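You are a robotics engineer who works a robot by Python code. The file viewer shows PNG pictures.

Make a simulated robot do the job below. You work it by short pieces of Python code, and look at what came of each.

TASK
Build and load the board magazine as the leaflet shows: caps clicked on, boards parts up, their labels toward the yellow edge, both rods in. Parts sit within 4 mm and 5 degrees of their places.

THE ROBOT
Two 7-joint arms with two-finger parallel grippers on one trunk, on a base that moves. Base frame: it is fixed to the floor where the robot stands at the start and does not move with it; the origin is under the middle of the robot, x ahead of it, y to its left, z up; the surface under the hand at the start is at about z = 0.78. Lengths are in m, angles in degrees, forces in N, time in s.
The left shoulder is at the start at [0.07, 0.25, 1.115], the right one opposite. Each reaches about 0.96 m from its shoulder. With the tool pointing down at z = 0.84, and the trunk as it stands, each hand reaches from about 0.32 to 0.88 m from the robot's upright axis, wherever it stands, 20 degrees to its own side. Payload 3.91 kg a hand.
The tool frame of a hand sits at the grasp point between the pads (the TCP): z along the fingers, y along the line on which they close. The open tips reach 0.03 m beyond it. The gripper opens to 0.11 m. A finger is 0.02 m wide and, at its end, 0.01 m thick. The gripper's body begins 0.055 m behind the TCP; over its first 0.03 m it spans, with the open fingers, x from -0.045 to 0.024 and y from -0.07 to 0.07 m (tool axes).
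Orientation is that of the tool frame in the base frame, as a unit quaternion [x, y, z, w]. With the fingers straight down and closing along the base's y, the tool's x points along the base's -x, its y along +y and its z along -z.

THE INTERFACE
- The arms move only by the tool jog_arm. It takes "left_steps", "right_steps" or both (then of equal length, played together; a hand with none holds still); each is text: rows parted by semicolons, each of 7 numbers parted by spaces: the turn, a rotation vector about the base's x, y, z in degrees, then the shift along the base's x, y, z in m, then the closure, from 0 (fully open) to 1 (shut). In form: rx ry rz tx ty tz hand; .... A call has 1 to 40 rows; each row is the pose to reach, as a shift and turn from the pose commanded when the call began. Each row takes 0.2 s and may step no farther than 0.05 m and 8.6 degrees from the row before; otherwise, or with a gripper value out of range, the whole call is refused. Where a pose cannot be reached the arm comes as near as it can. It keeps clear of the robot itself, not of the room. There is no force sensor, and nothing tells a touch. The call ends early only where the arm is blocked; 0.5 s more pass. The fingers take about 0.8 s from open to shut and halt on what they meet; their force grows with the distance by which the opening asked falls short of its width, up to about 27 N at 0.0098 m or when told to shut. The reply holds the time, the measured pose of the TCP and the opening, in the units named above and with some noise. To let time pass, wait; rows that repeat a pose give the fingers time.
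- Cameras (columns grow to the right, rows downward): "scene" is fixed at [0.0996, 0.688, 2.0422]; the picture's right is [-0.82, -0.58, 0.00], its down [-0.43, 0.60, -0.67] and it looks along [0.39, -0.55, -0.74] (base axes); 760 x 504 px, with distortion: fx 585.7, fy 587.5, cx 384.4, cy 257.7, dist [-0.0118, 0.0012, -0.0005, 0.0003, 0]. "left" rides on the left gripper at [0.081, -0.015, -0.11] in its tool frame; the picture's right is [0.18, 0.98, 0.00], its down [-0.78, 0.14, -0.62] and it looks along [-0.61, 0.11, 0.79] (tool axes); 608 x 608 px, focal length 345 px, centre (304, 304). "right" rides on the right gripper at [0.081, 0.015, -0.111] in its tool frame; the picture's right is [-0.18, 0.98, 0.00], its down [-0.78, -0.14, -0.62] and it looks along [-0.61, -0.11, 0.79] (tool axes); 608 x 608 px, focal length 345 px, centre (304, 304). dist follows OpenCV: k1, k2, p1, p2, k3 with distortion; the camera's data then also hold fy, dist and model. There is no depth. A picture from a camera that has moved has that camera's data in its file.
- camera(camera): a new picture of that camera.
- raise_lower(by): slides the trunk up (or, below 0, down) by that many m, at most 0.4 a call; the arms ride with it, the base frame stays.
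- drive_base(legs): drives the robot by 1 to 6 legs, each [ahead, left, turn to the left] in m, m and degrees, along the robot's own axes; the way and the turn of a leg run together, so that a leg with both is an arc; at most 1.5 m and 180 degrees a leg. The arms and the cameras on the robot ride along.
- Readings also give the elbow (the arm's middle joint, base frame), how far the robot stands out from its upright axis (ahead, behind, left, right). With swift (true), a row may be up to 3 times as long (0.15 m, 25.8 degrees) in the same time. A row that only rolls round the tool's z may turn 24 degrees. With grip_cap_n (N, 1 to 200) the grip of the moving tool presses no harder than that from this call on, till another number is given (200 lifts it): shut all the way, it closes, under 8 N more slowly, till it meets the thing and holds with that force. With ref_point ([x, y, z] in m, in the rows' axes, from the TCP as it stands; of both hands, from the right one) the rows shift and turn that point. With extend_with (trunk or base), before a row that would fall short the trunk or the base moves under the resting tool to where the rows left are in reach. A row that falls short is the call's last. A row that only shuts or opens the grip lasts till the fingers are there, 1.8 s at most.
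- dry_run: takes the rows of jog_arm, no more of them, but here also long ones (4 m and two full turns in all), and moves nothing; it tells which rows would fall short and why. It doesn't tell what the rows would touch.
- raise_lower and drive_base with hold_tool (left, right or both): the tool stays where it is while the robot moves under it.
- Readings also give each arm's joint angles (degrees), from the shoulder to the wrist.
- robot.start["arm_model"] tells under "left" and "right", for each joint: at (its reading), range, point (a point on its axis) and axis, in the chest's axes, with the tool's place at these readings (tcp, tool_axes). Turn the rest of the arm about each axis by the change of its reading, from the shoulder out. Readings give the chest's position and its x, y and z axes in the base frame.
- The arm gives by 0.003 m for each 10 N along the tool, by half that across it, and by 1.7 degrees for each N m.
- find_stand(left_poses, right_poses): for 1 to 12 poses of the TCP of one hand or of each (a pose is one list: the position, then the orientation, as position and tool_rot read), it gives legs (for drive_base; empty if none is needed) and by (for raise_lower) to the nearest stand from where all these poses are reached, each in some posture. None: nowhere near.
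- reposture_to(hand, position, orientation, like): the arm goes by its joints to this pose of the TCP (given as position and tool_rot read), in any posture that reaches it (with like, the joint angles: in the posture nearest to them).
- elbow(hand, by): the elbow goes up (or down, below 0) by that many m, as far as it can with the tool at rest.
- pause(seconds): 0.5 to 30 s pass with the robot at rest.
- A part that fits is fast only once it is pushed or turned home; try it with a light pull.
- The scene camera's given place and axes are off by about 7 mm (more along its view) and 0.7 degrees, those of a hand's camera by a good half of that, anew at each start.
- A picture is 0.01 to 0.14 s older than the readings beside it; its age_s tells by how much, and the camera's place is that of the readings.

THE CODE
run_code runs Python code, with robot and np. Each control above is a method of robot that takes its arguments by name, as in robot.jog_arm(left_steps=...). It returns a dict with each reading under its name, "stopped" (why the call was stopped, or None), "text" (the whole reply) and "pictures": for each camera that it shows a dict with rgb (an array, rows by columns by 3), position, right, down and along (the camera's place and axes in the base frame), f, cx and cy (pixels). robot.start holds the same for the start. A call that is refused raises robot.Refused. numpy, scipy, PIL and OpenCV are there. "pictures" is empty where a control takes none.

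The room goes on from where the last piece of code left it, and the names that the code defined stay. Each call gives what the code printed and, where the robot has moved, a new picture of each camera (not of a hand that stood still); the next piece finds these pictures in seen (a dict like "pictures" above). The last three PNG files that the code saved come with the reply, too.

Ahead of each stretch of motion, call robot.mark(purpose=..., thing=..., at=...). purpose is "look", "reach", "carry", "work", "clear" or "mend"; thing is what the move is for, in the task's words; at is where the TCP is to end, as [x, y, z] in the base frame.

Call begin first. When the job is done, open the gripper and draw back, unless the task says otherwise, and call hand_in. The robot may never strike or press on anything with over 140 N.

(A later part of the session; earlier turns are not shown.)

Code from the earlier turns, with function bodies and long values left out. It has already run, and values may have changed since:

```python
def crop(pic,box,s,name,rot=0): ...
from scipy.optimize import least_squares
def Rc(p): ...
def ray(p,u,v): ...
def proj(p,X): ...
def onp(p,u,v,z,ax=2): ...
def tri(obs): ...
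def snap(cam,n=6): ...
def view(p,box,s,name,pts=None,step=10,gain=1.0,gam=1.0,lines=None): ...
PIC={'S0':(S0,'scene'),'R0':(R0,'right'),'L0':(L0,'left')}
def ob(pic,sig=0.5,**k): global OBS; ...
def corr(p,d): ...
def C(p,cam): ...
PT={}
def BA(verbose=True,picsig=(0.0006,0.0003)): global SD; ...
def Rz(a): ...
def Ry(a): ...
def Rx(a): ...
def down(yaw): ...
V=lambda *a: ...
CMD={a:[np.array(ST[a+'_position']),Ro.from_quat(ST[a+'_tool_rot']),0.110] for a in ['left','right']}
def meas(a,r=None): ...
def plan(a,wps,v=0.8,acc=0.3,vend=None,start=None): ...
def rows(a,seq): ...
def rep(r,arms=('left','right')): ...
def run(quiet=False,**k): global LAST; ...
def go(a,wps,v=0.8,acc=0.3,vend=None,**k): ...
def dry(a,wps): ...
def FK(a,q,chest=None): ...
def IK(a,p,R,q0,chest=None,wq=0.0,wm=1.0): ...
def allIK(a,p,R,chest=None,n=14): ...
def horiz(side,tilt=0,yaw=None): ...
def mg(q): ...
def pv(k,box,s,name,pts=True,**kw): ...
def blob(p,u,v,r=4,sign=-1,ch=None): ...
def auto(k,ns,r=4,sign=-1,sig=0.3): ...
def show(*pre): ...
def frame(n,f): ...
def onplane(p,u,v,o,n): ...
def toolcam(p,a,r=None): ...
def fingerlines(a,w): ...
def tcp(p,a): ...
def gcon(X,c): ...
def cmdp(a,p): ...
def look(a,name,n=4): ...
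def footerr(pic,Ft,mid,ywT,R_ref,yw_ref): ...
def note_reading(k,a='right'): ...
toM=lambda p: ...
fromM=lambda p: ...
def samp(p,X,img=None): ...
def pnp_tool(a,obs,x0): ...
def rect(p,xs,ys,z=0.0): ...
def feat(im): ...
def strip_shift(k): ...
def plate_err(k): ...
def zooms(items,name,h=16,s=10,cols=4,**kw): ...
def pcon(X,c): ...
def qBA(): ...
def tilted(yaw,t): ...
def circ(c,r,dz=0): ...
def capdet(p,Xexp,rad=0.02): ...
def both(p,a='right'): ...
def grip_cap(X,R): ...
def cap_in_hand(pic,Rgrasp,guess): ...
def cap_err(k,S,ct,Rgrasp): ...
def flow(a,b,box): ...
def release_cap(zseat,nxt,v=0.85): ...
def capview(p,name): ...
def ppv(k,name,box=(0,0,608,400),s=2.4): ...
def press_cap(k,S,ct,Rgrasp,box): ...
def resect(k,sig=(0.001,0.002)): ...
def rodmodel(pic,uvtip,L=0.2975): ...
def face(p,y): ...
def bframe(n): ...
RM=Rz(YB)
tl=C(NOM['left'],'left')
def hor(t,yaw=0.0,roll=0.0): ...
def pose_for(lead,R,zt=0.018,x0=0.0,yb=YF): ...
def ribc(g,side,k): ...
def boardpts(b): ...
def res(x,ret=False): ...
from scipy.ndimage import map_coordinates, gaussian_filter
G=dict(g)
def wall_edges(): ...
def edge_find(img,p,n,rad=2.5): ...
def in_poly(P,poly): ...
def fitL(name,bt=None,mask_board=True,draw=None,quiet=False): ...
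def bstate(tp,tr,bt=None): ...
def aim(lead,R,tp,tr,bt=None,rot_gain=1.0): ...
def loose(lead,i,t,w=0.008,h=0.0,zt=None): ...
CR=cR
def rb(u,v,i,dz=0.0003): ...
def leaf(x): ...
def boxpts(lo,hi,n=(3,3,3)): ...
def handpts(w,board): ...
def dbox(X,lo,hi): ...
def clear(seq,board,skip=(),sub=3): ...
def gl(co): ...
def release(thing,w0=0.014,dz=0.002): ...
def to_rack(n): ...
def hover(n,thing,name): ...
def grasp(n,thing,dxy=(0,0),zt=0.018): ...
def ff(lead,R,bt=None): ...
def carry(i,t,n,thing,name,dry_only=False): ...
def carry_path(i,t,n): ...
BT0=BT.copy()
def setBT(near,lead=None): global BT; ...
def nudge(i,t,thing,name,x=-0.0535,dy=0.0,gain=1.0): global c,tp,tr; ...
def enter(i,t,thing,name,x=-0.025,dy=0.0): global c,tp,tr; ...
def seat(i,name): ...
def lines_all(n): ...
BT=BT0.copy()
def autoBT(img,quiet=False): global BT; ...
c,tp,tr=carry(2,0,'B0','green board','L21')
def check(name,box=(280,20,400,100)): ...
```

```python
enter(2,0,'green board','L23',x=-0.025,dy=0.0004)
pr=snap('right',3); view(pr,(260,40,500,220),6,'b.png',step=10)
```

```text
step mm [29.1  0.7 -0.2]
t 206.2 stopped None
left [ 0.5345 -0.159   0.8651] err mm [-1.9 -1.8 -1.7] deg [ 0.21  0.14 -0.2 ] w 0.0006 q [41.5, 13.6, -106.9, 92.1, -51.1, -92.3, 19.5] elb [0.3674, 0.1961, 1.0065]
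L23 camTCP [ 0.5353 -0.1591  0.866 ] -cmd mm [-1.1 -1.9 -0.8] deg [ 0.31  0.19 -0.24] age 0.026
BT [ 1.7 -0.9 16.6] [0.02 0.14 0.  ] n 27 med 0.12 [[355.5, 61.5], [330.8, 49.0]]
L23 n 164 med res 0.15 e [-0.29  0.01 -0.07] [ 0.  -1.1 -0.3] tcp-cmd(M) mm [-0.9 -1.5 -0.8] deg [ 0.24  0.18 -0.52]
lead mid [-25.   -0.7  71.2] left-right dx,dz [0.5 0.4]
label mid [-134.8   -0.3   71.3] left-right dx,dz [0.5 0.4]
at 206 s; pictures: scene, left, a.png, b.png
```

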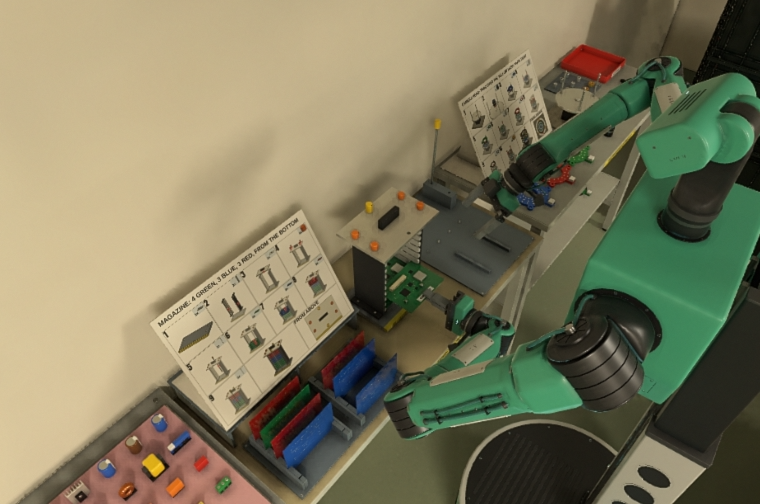

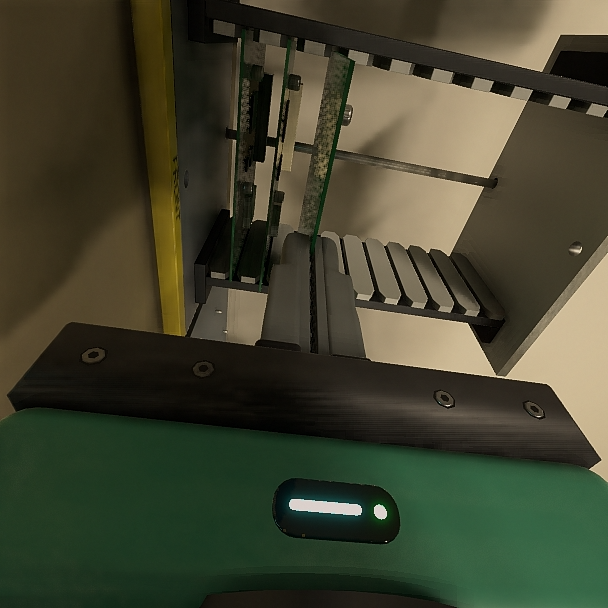

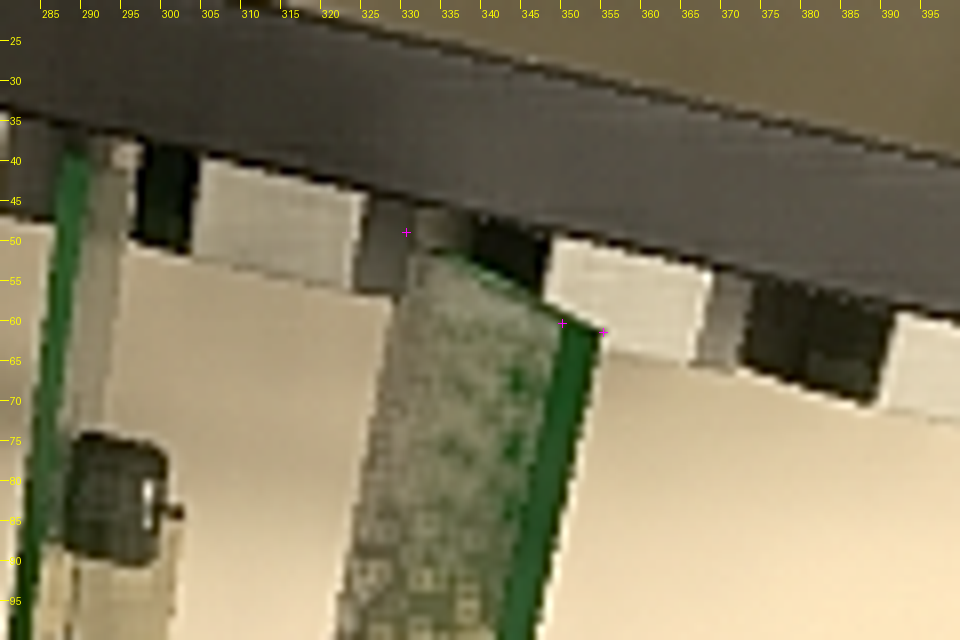

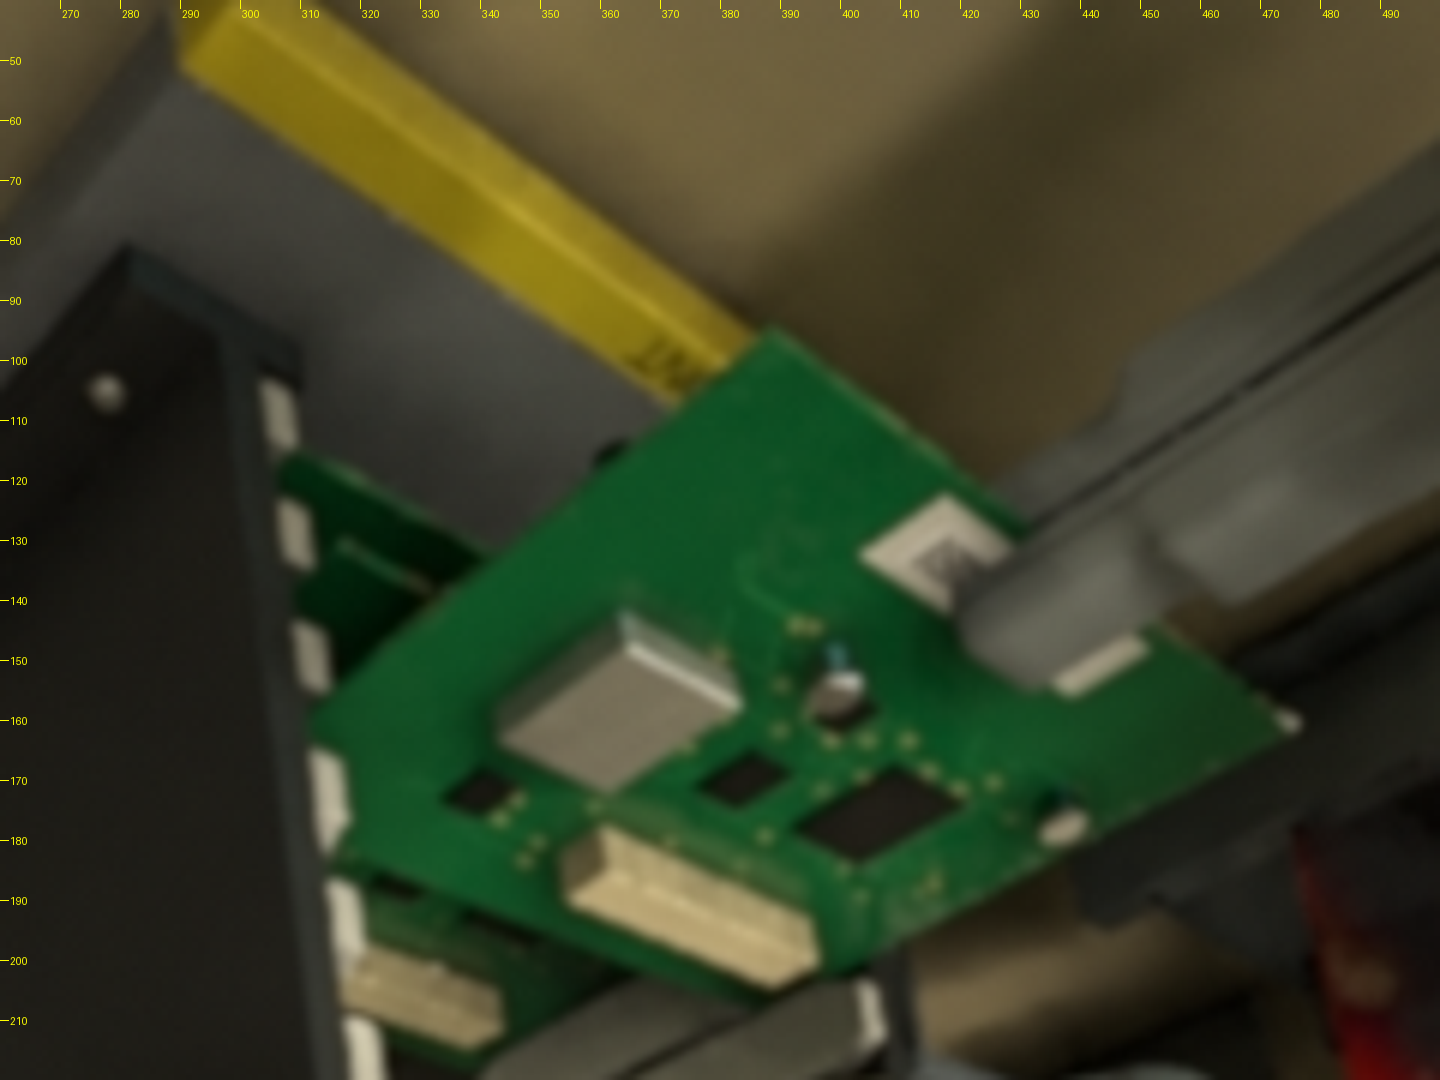

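```python
def home(i,thing,name,x=0.0562,cap=4):
    z=G['z0']+0.022*i
    P,R=aim([x,0.0002,z-0.0002],hor(0),tp,tr,rot_gain=0.7)
    print('step mm',(RM.inv().apply(P-CMD['left'][0])*1e3).round(1))
    robot.mark(purpose='carry',thing=thing,at=P.tolist())
    run(left=plan('left',[(P,R,None)],v=0.4,acc=0.15,vend=0.08),grip_cap_n=cap)
    seat(i,name)
    autoBT(PIC[name][0]['rgb']); c_,tp_,tr_=fitL(name); bstate(tp_,tr_)
home(2,'green board','L24')
```

```text
step mm [81.2  0.5  0.7]
t 208.9 stopped None
left [ 0.6183 -0.1618  0.8661] err mm [ 0.9 -0.4 -1.4] deg [-0.17  0.03 -0.34] w 0.0006 q [45.8, 12.0, -103.9, 83.2, -47.2, -83.6, 23.6] elb [0.3878, 0.185, 1.0243]
L24 camTCP [ 0.6167 -0.163   0.8665] -cmd mm [-0.7 -1.5 -1. ] deg [ 0.01 -0.02 -0.3 ] age 0.038
BT [ 1.6 -0.9 16.6] [ 0.14 -0.47  0.03] n 28 med 0.09 [[355.3, 61.9], [329.9, 51.8]]
L24 n 66 med res 0.28 e [-0.08  0.02 -0.04] [ 0.2 -1.1 -0.4] tcp-cmd(M) mm [-0.4 -0.5 -1. ] deg [-0.04 -0.02 -0.38]
lead mid [56.7 -0.2 72. ] left-right dx,dz [ 1.6 -0.5]
label mid [-53.2   1.   72. ] left-right dx,dz [ 1.6 -0.5]
at 209 s; pictures: scene, left, a.png, b.png
```

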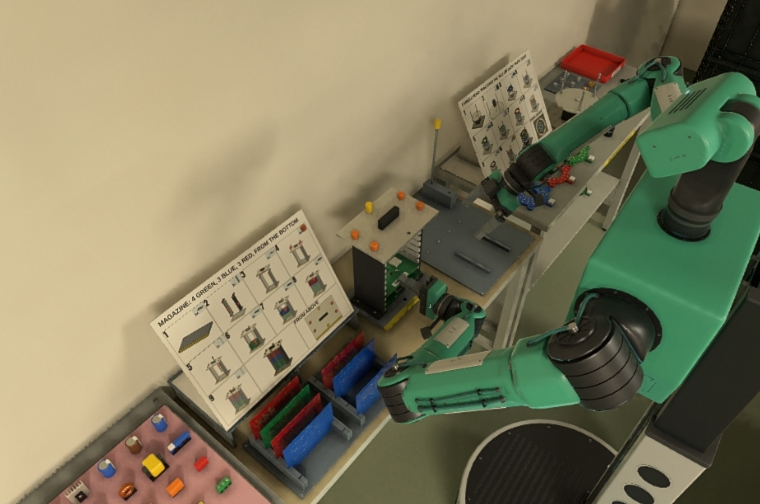

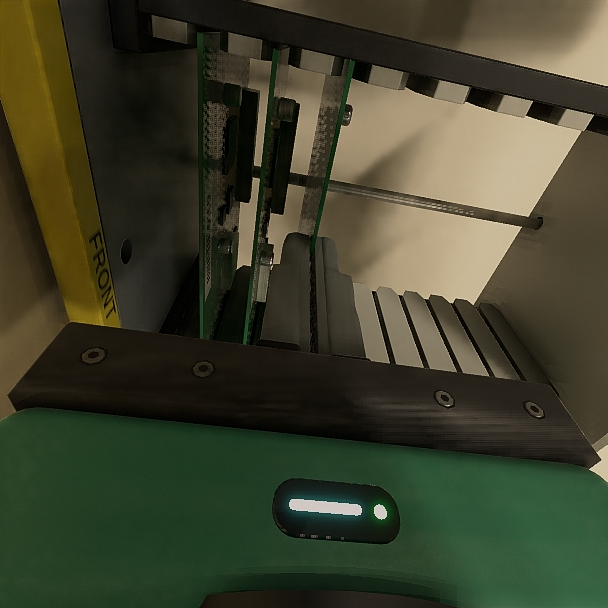

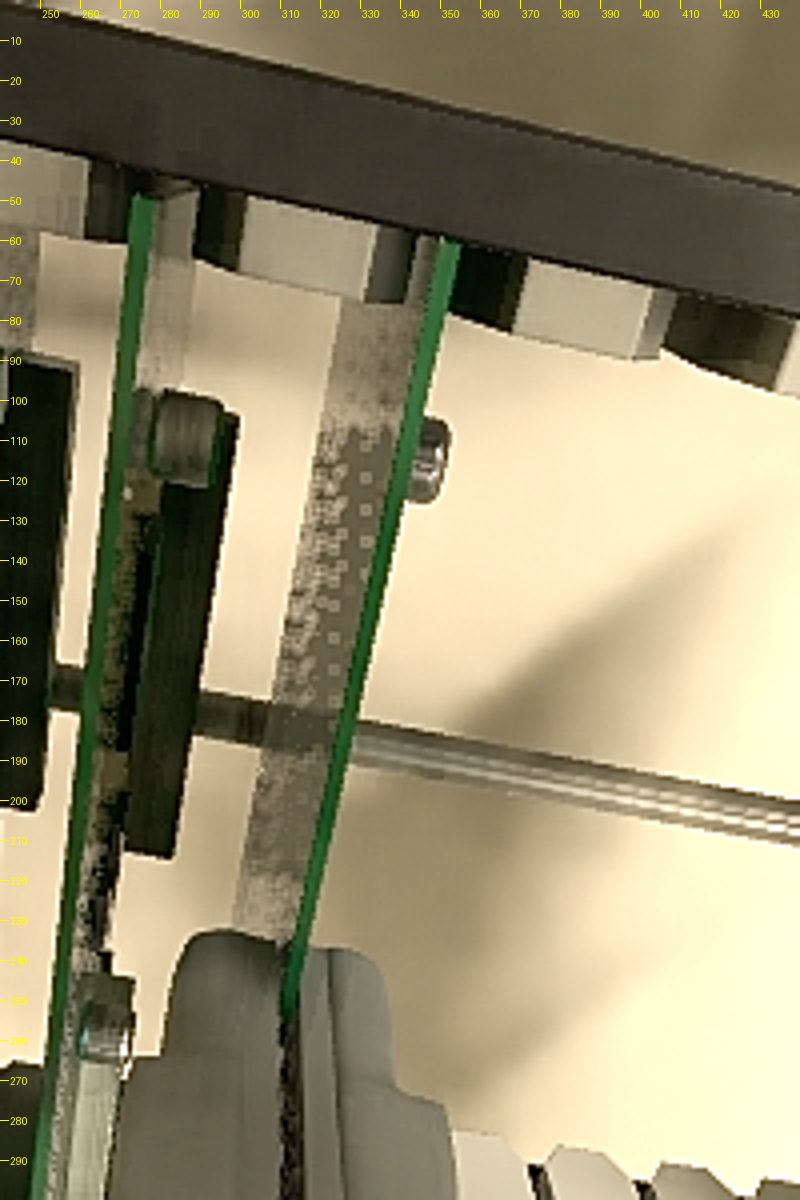

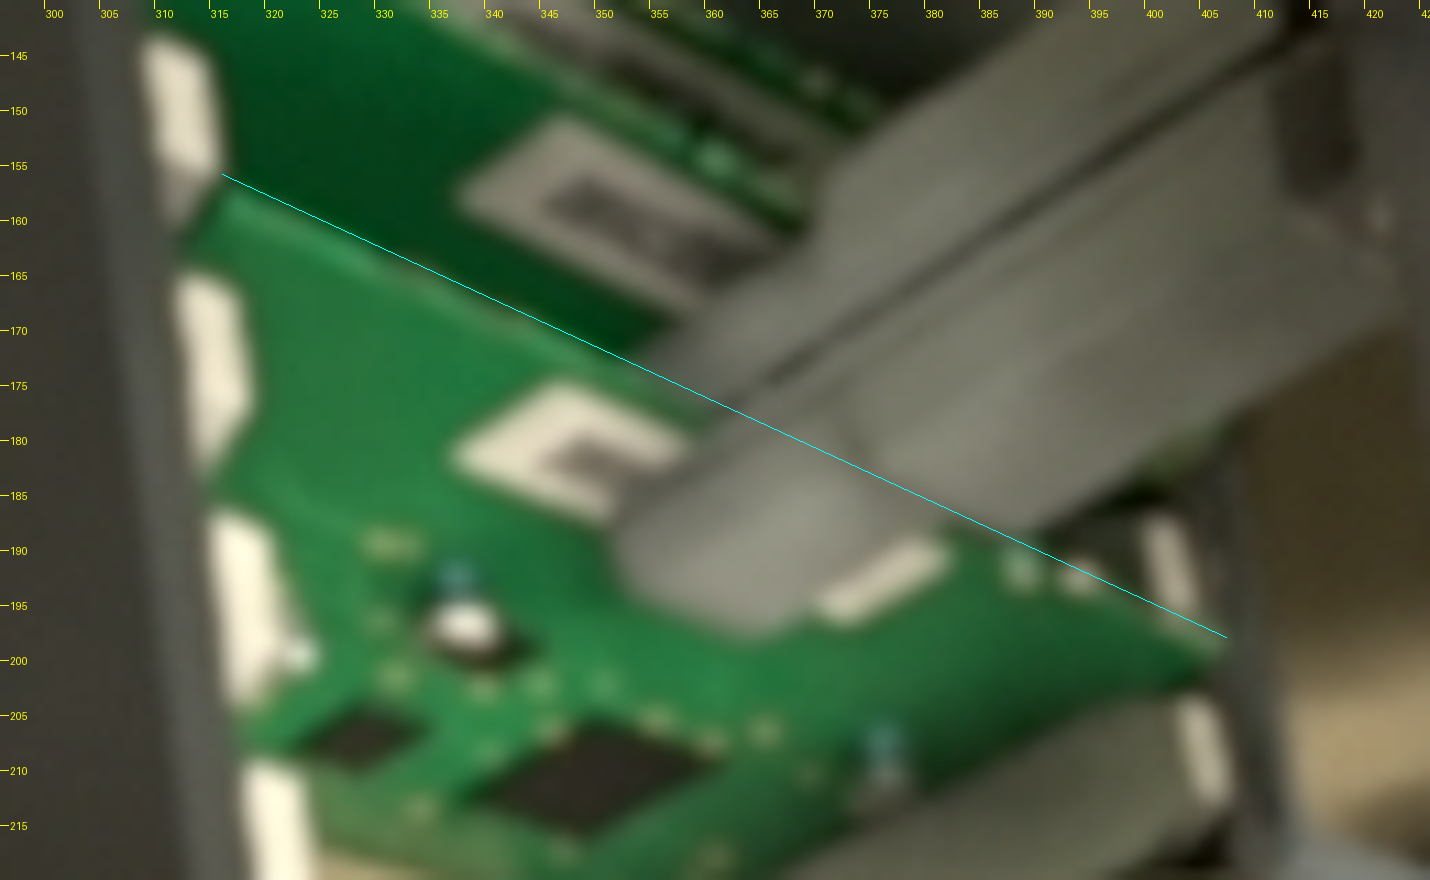

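```python
p0,R0,_=CMD['left']
def release(thing,w0=0.012,dz=0.0,d=0.028):
    p,R,w=CMD['left']; q=p+RM.apply([-d,0,dz])
    robot.mark(purpose='clear',thing=thing,at=q.tolist())
    run(left=[(p,R,w0)]+plan('left',[(q,R,None)],v=0.5,acc=0.3,start=(p,R,w0)),quiet=True,grip_cap_n=200)
release('green board',d=0.029)
q=p0+RM.apply([-0.0136,0,0]); p,R,w=CMD['left']
robot.mark(purpose='mend',thing='green board',at=q.tolist())
run(left=[(p,R,0.0395)]+plan('left',[(q,R,None)],v=0.15,acc=0.1,vend=0.05,start=(p,R,0.0395)))
look('left','L25'); c=C(*PIC['L25']); view(c,(200,0,400,300),4,'a.png',step=10,gain=1.6,gam=0.8)
pr=snap('right',3); view(pr,(290,100,420,200),11,'b.png',step=5,gain=1.2,gam=0.9,lines=lines_all(3))
```

```text
t 212.0 stopped None
left [ 0.6053 -0.1605  0.8676] err mm [1.5 0.1 0.1] deg [-0.05  0.14  0.11] w 0.0398 q [45.1, 12.2, -104.1, 84.8, -47.4, -85.3, 22.6] elb [0.3838, 0.1867, 1.0226]
L25 camTCP [ 0.6039 -0.1605  0.867 ] -cmd mm [ 0.   0.2 -0.6] deg [0.1  0.16 0.19] age 0.035
at 212 s; pictures: scene, left, a.png, b.png
```

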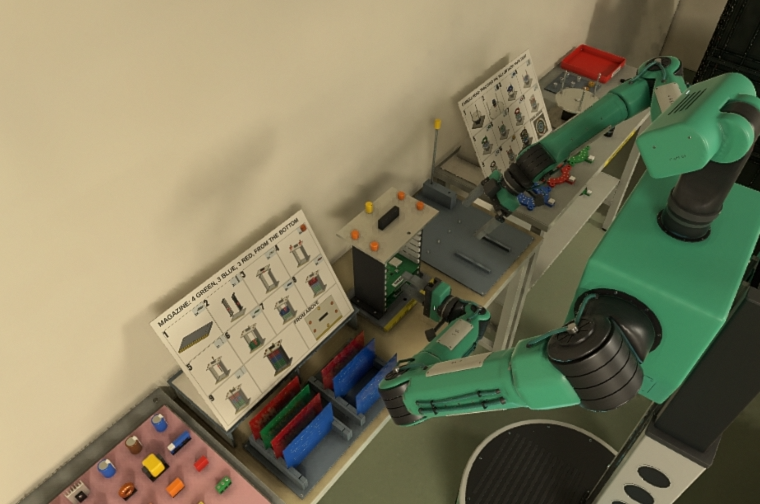

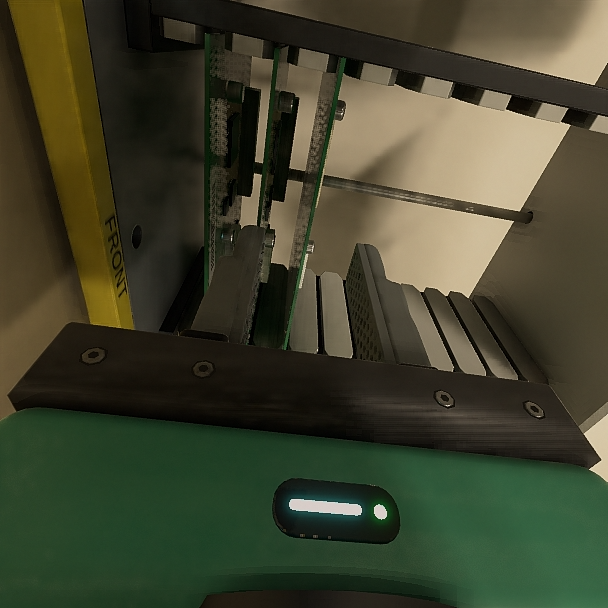

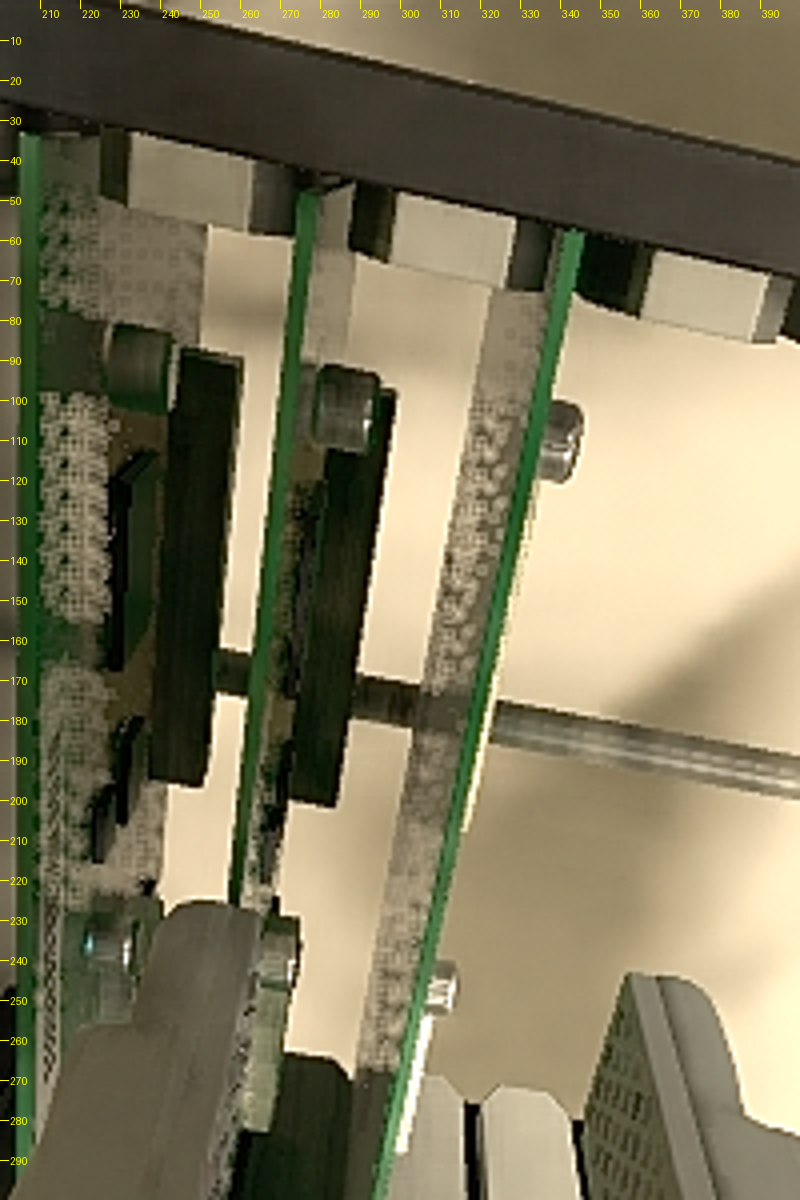

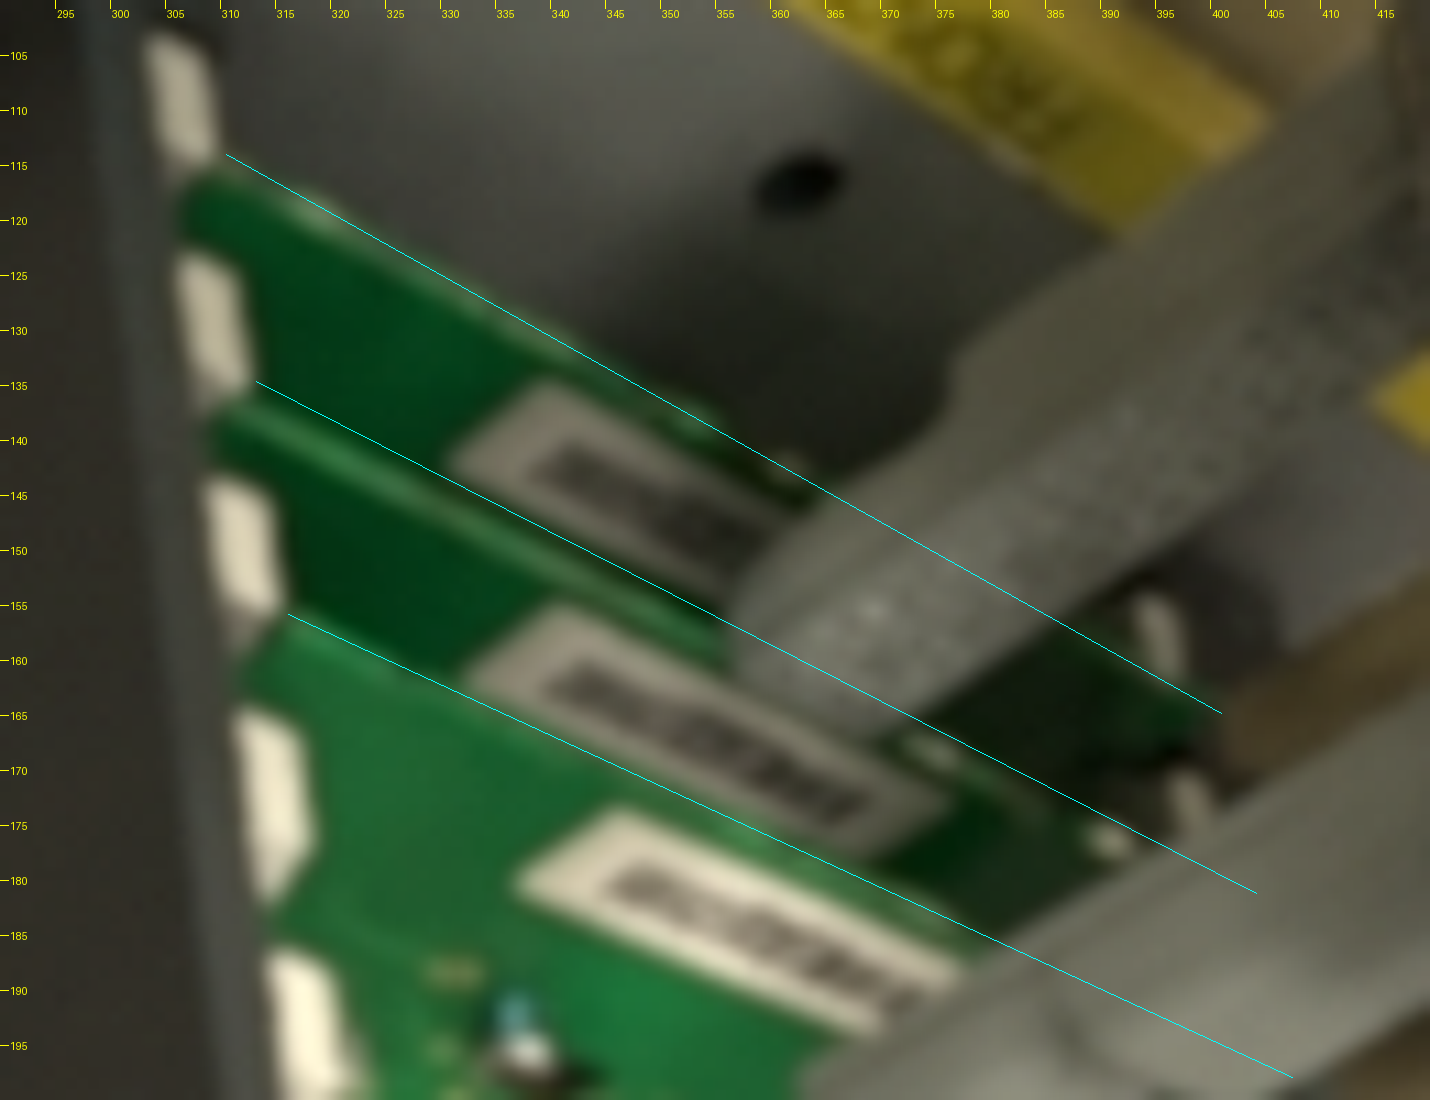

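```python
pr=snap('right',8); PR25=pr
def edge_scan(pr,cam,i,ys,xr=(-0.066,-0.044)):
    """brightness along M x on the board's top plane, averaged over ys"""
    z=G['z0']+0.022*i+0.0003; xs=np.arange(xr[0],xr[1],0.00025); img=pr['rgb'].astype(float)
    out=[]
    for y in ys:
        uv=proj(cam,fromM(np.stack([xs,xs*0+y,xs*0+z],1)))
        out.append([map_coordinates(img[...,ch],[uv[:,1]-.5,uv[:,0]-.5],order=3) for ch in range(3)])
    return xs,np.mean(out,0)
import matplotlib; matplotlib.use('Agg')
```

```text
Traceback (most recent call last):
  File "code108", line 11, in <module>
    import matplotlib; matplotlib.use('Agg')
    ^^^^^^^^^^^^^^^^^
ModuleNotFoundError: No module named 'matplotlib'
at 212 s; pictures: none, as the robot has not moved
```

```python
def edge_scan(pr,cam,i,ys,xr=(-0.066,-0.030)):
    z=G['z0']+0.022*i+0.0003; xs=np.arange(xr[0],xr[1],0.0005); img=pr['rgb'].astype(float)
    out=[]
    for y in ys:
        uv=proj(cam,fromM(np.stack([xs,xs*0+y,xs*0+z],1)))
        out.append([map_coordinates(img[...,ch],[uv[:,1]-.5,uv[:,0]-.5],order=3) for ch in range(3)])
    return xs,np.mean(out,0)
pr=snap('right',8)
np.set_printoptions(linewidth=250)
for i in range(3):
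    xs,I=edge_scan(pr,CR,i,np.linspace(-0.062,-0.04,8)); print(i,'edge',I[1][14:40].round().astype(int))
    xs,I=edge_scan(pr,CR,i,np.linspace(-0.027,-0.024,4)); print(i,'label',I[0][20:].round().astype(int))
print((xs[14:40]*1e3).round(1))
print([rb(*a) for a in [(330.3,142,0),(331.7,161.8,1),(336.5,180.3,2),(339.2,134.5,0),(341,154.5,1),(346,173,2)]])
view(pr,(270,60,430,220),9,'b.png',step=5,gain=1.4,gam=0.8,pts=proj(CR,[PT['bh_n'],PT['bp_nr']]+[fromM(x) for k in range(5) for x in ribc(G,-1,k)]))
```

```text
0 edge [43 43 43 43 45 48 54 61 69 73 74 71 65 57 51 46 45 45 45 44 44 44 43 43 42 42]
0 label [21 23 25 25 23 21 19 20 26 37 49 62 72 80 85 87 87 88 88 88 88 88 88 88 88 88 89 88 88 87 87 86 85 84 81 76 69 60 48 36 26 19 18 22 27 33 36 36 33 29 22 16]
1 edge [59 60 61 60 58 54 49 43 40 40 46 54 64 72 76 76 71 64 55 48 43 41 40 40 40 40]
1 label [ 30  22  16  15  20  27  34  39  41  40  37  34  36  44  56  71  85  96 104 109 111 112 111 110 110 109 109 108 107 106 105 105 105 105 104 104 103 102  99  95  88  79  70  61  52  45  38  33  28  24  21  19]
2 edge [71 74 76 76 75 74 73 73 75 78 80 80 79 77 75 73 72 71 71 71 71 71 71 71 71 71]
2 label [ 66  56  48  42  38  36  36  40  50  64  83 102 120 134 143 149 152 153 152 152 152 152 153 153 153 153 153 153 153 153 153 153 152 151 147 141 131 118 101  83  65  49  37  29  25  23  23  23  23  23  22  22]
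[-59.  -58.5 -58.  -57.5 -57.  -56.5 -56.  -55.5 -55.  -54.5 -54.  -53.5 -53.  -52.5 -52.  -51.5 -51.  -50.5 -50.  -49.5 -49.  -48.5 -48.  -47.5 -47.  -46.5]
[array([-37.5, -29.9,  28.6]), array([-35.3, -29.6,  50.6]), array([-37.1, -28.4,  72.6]), array([-50.6, -30.1,  28.6]), array([-48.9, -29.9,  50.6]), array([-51.1, -29.3,  72.6])]
at 212 s; pictures: b.png
```

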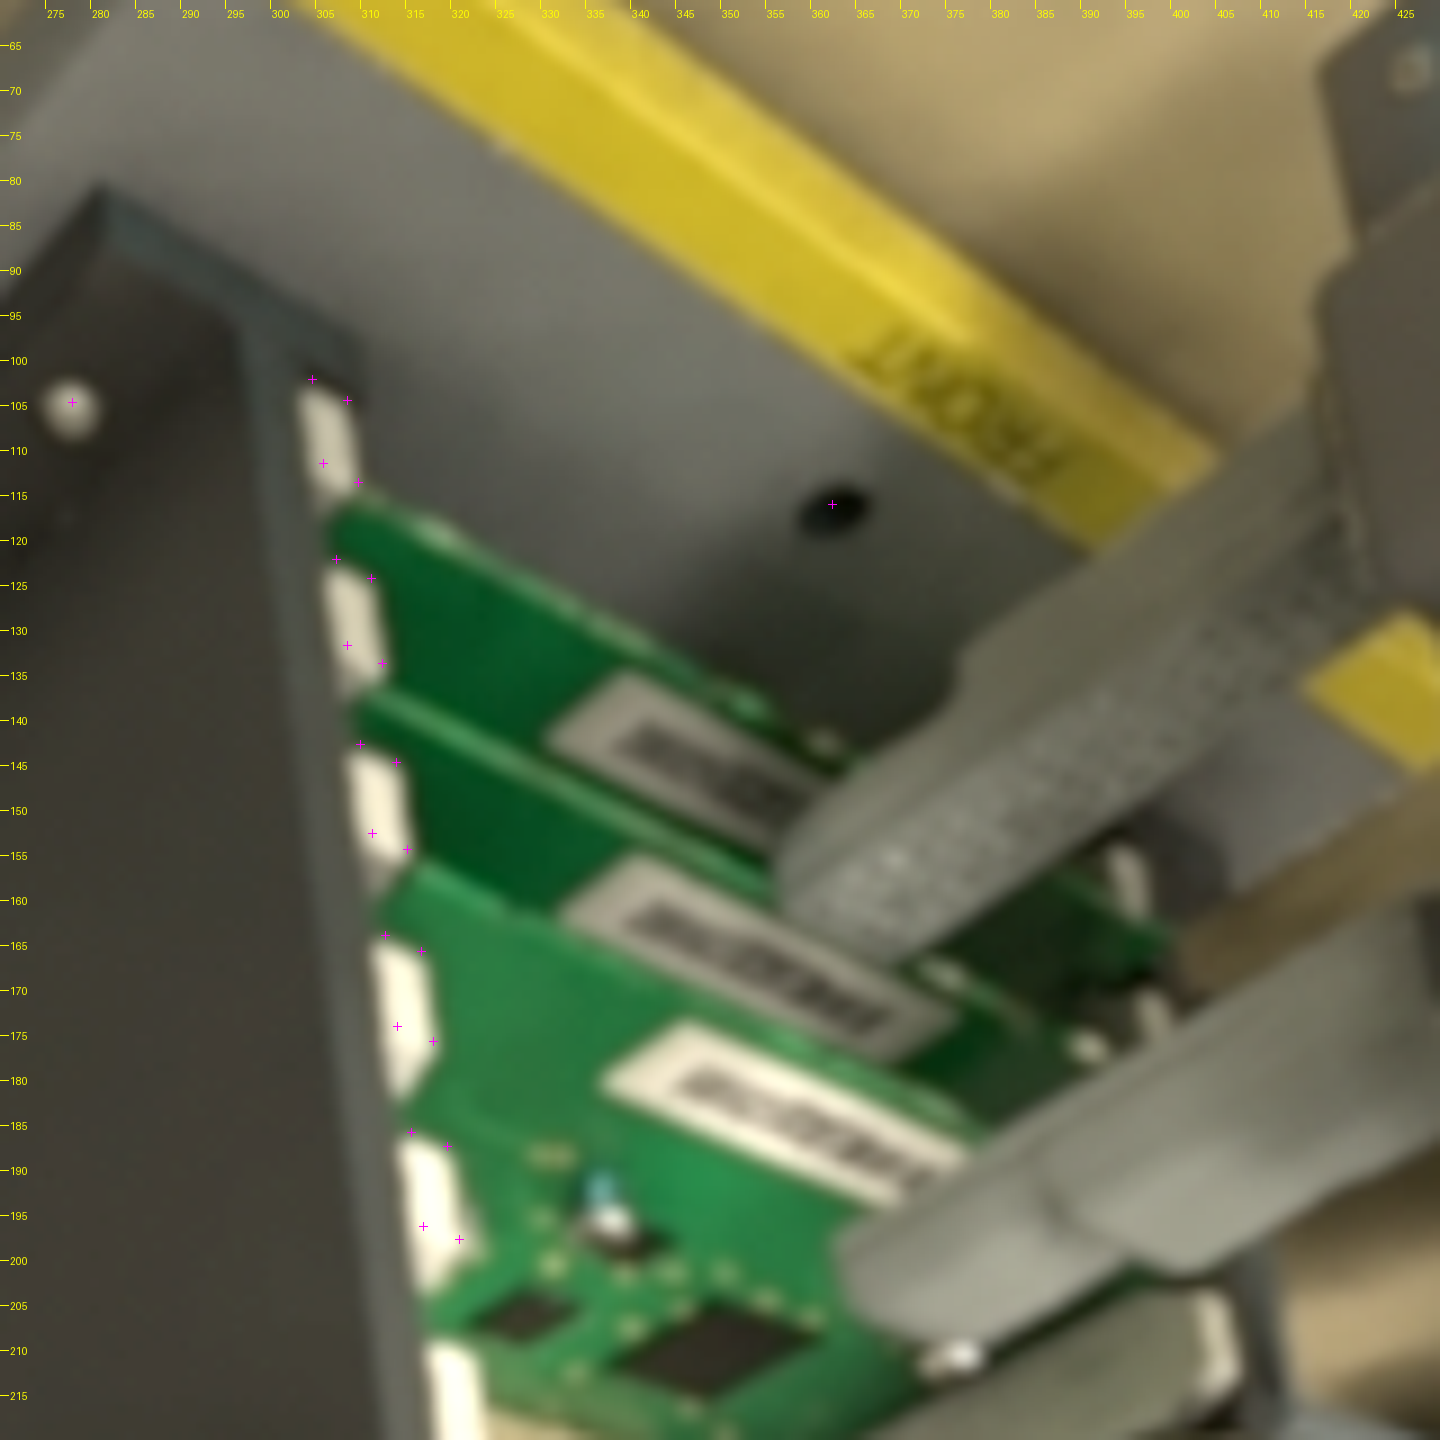

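```python
c=hover('B3','green board','L26')
pr=snap('right',3); view(pr,(290,100,420,210),8,'b.png',step=5,gain=1.2,gam=0.9,lines=lines_all(3))
```

```text
rows 19 {'fing-rack': (15, 18)}
t 216.8 stopped None
left [0.628  0.3021 0.9417] err mm [ 1.1 -3.2  2.6] deg [-0.08 -0.08 -0.26] w 0.0217 q [70.1, 61.5, -87.8, 90.1, 80.3, -74.6, -63.6] elb [0.3063, 0.4634, 1.2362]
L26 camTCP [0.6291 0.3019 0.9393] -cmd mm [ 2.2 -3.4  0.1] deg [-0.13  0.02 -0.26] age 0.023
at 217 s; pictures: scene, left, a.png, b.png
```

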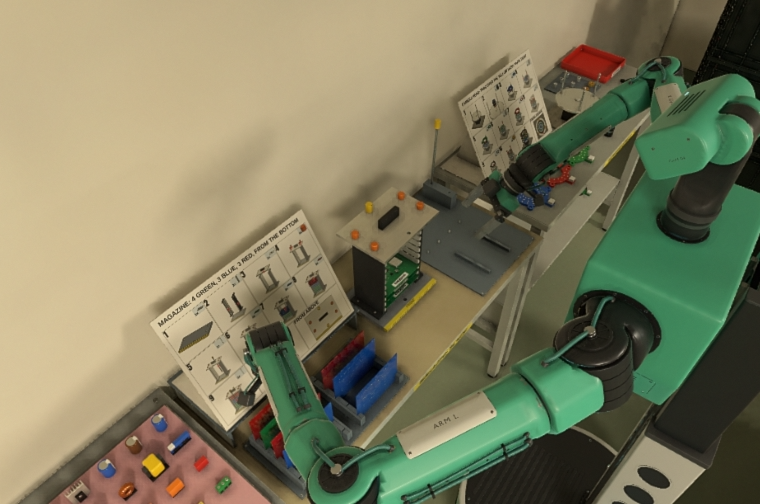

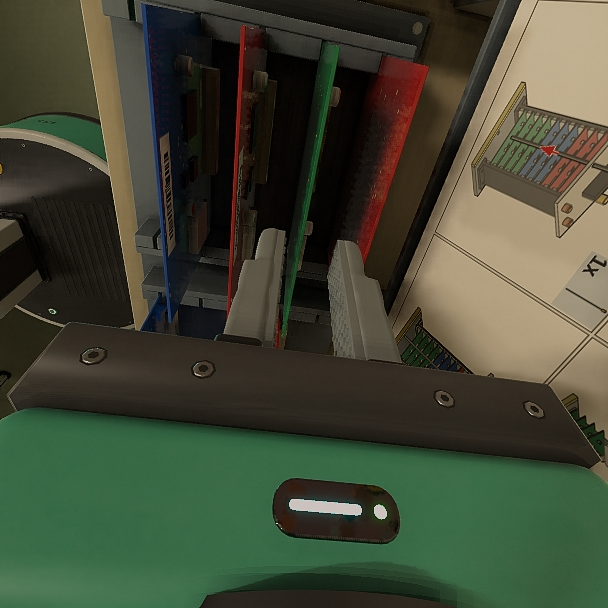

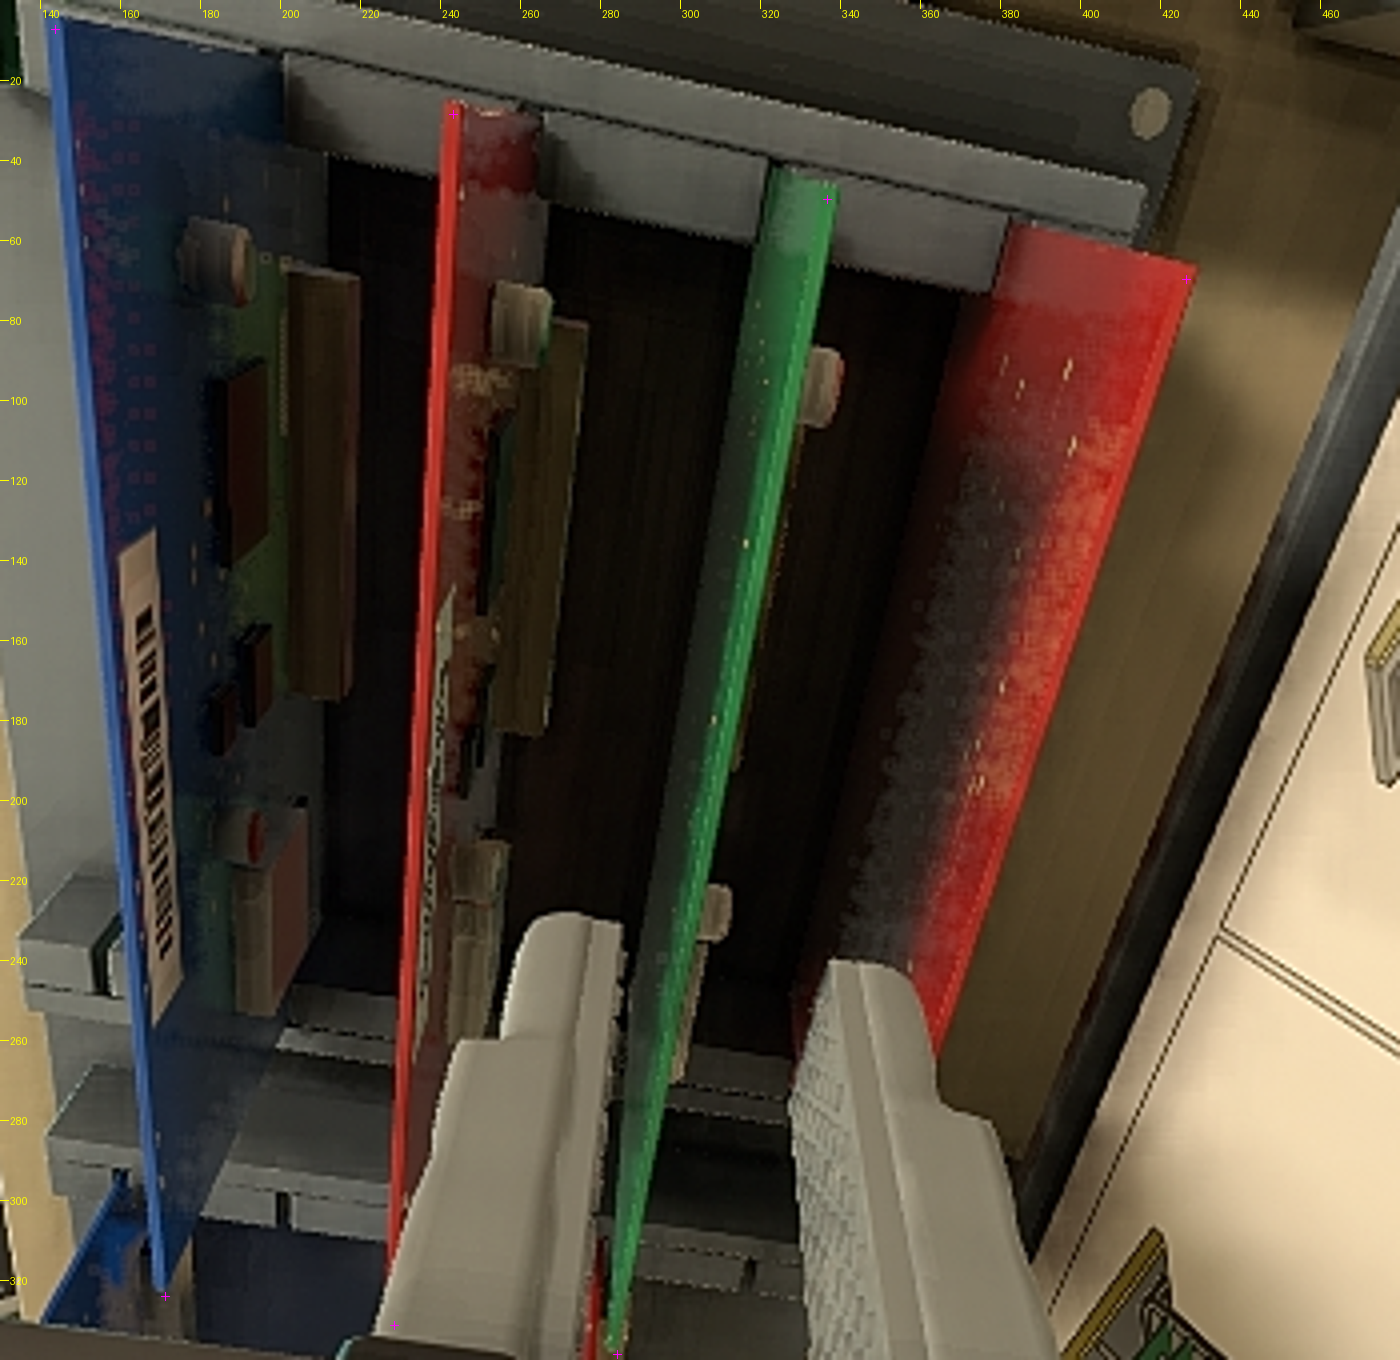

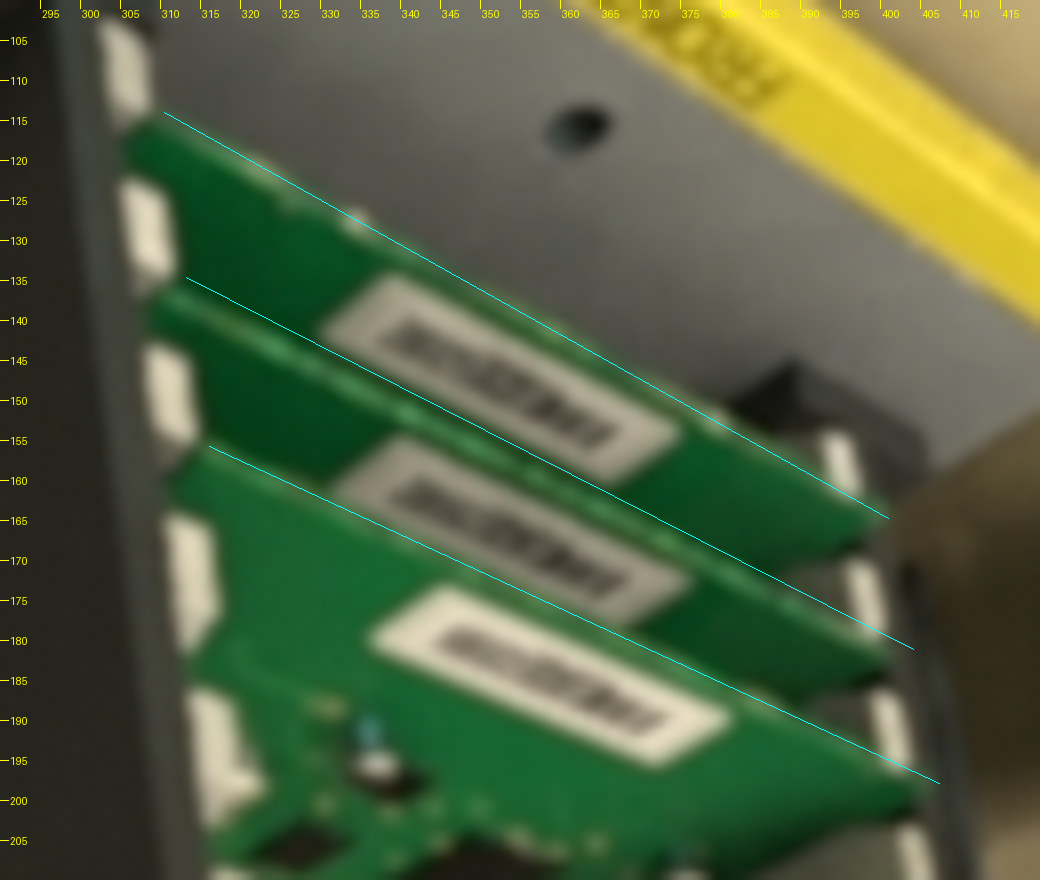

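```python
def autoBT(img,quiet=False,x0=None):
    global BT
    img=img.astype(float); x=np.zeros(6); x[0]=BT[0]-BT0[0] if x0 is None else x0-BT0[0]
    def mk(x): b=BT0.copy(); b[:6]+=x; return boardpts(b)
    for rad in (5,2.5,1.5):
        f=mk(x); M=[]
        for A,B,ts in [((1,0,1),(1,1,1),np.linspace(0.03,0.5,10)),((1,0,1),(-1,0,1),np.linspace(0.01,0.4,10)),((1,1,-1),(-1,1,-1),np.linspace(0.08,0.55,8))]:
            a,b_=proj(tl,[f(*A),f(*B)]); d=(b_-a)/np.linalg.norm(b_-a); n=np.array([-d[1],d[0]])
            for t in ts:
                uv=proj(tl,f(*A)*(1-t)+f(*B)*t)[0]
                q=edge_find(img,uv,n,rad if A==(1,0,1) and B==(1,1,1) else min(rad,2))
                if q and q[1]>8: M.append((A,B,t,uv+q[0]*n,n))
        def fr(x):
            f=mk(x); return np.array([(proj(tl,f(*A)*(1-t)+f(*B)*t)[0]-u)@n/0.5 for A,B,t,u,n in M]+list(x/[0.003,0.0003,0.001,0.005,0.004,0.002]))
        s=least_squares(fr,x,x_scale=0.001,loss='cauchy'); x=s.x
    BT=BT0.copy(); BT[:6]+=x; f=boardpts(BT)
    print('BT',(BT[:3]*1e3).round(1),np.degrees(BT[3:6]).round(2),'n',len(M),'med',np.median(abs(s.fun[:-6])*0.5).round(2),proj(tl,[f(1,0,1),f(1,1,-1)]).round(1).tolist())
def inhand(n,name):
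    p=look('left',name); P_,R_=tcp(p,'left'); x0=R_.inv().apply(bframe(n)[0]+V(0,0.0006,0)-P_)[0]; print('x0 guess',round(x0*1e3,1))
    autoBT(p['rgb'],x0=x0); f=boardpts(BT)
    view(p,(300,25,380,95),8,'c.png',step=5,gain=1.6,gam=0.8,pts=proj(tl,[f(1,0,1),f(1,0,-1),f(1,1,-1)]))
    BT[3:6]=np.radians([0,0.1,0.02]); BT[1]=-0.001
grasp('B3','green board',(-0.0012,0.0022)); inhand('B3','L27')
OFFM=V(0.0003,0.0006,0.0004); DRM=V(-0.05,-0.05,0.35)
carry(3,0,'B3','green board','L28',True)
```

```text
t 218.4 stopped None
left [0.6259 0.3065 0.9141] err mm [ 0.2 -1.   2. ] deg [-0.23  0.41 -0.02] w 0.0006 q [67.6, 60.6, -88.2, 88.0, 79.5, -72.1, -64.5] elb [0.3085, 0.463, 1.2224]
L27 camTCP [0.6251 0.3059 0.9128] -cmd mm [-0.6 -1.6  0.7] deg [-0.1   0.29 -0.29] age 0.03
x0 guess 0.0
BT [ 0.2 -1.  16.7] [ 0.45  0.09 -0.06] n 28 med 0.09 [[353.5, 67.5], [328.4, 52.2]]
rows 24 {'fing-rack': (13, 0), 'board-table': (12, 0), 'board-rack': (21, 0), 'board-wallL': (8, 23), 'board-wallR': (7, 23)}
every row is in reach
at 218 s; pictures: scene, left, c.png
```

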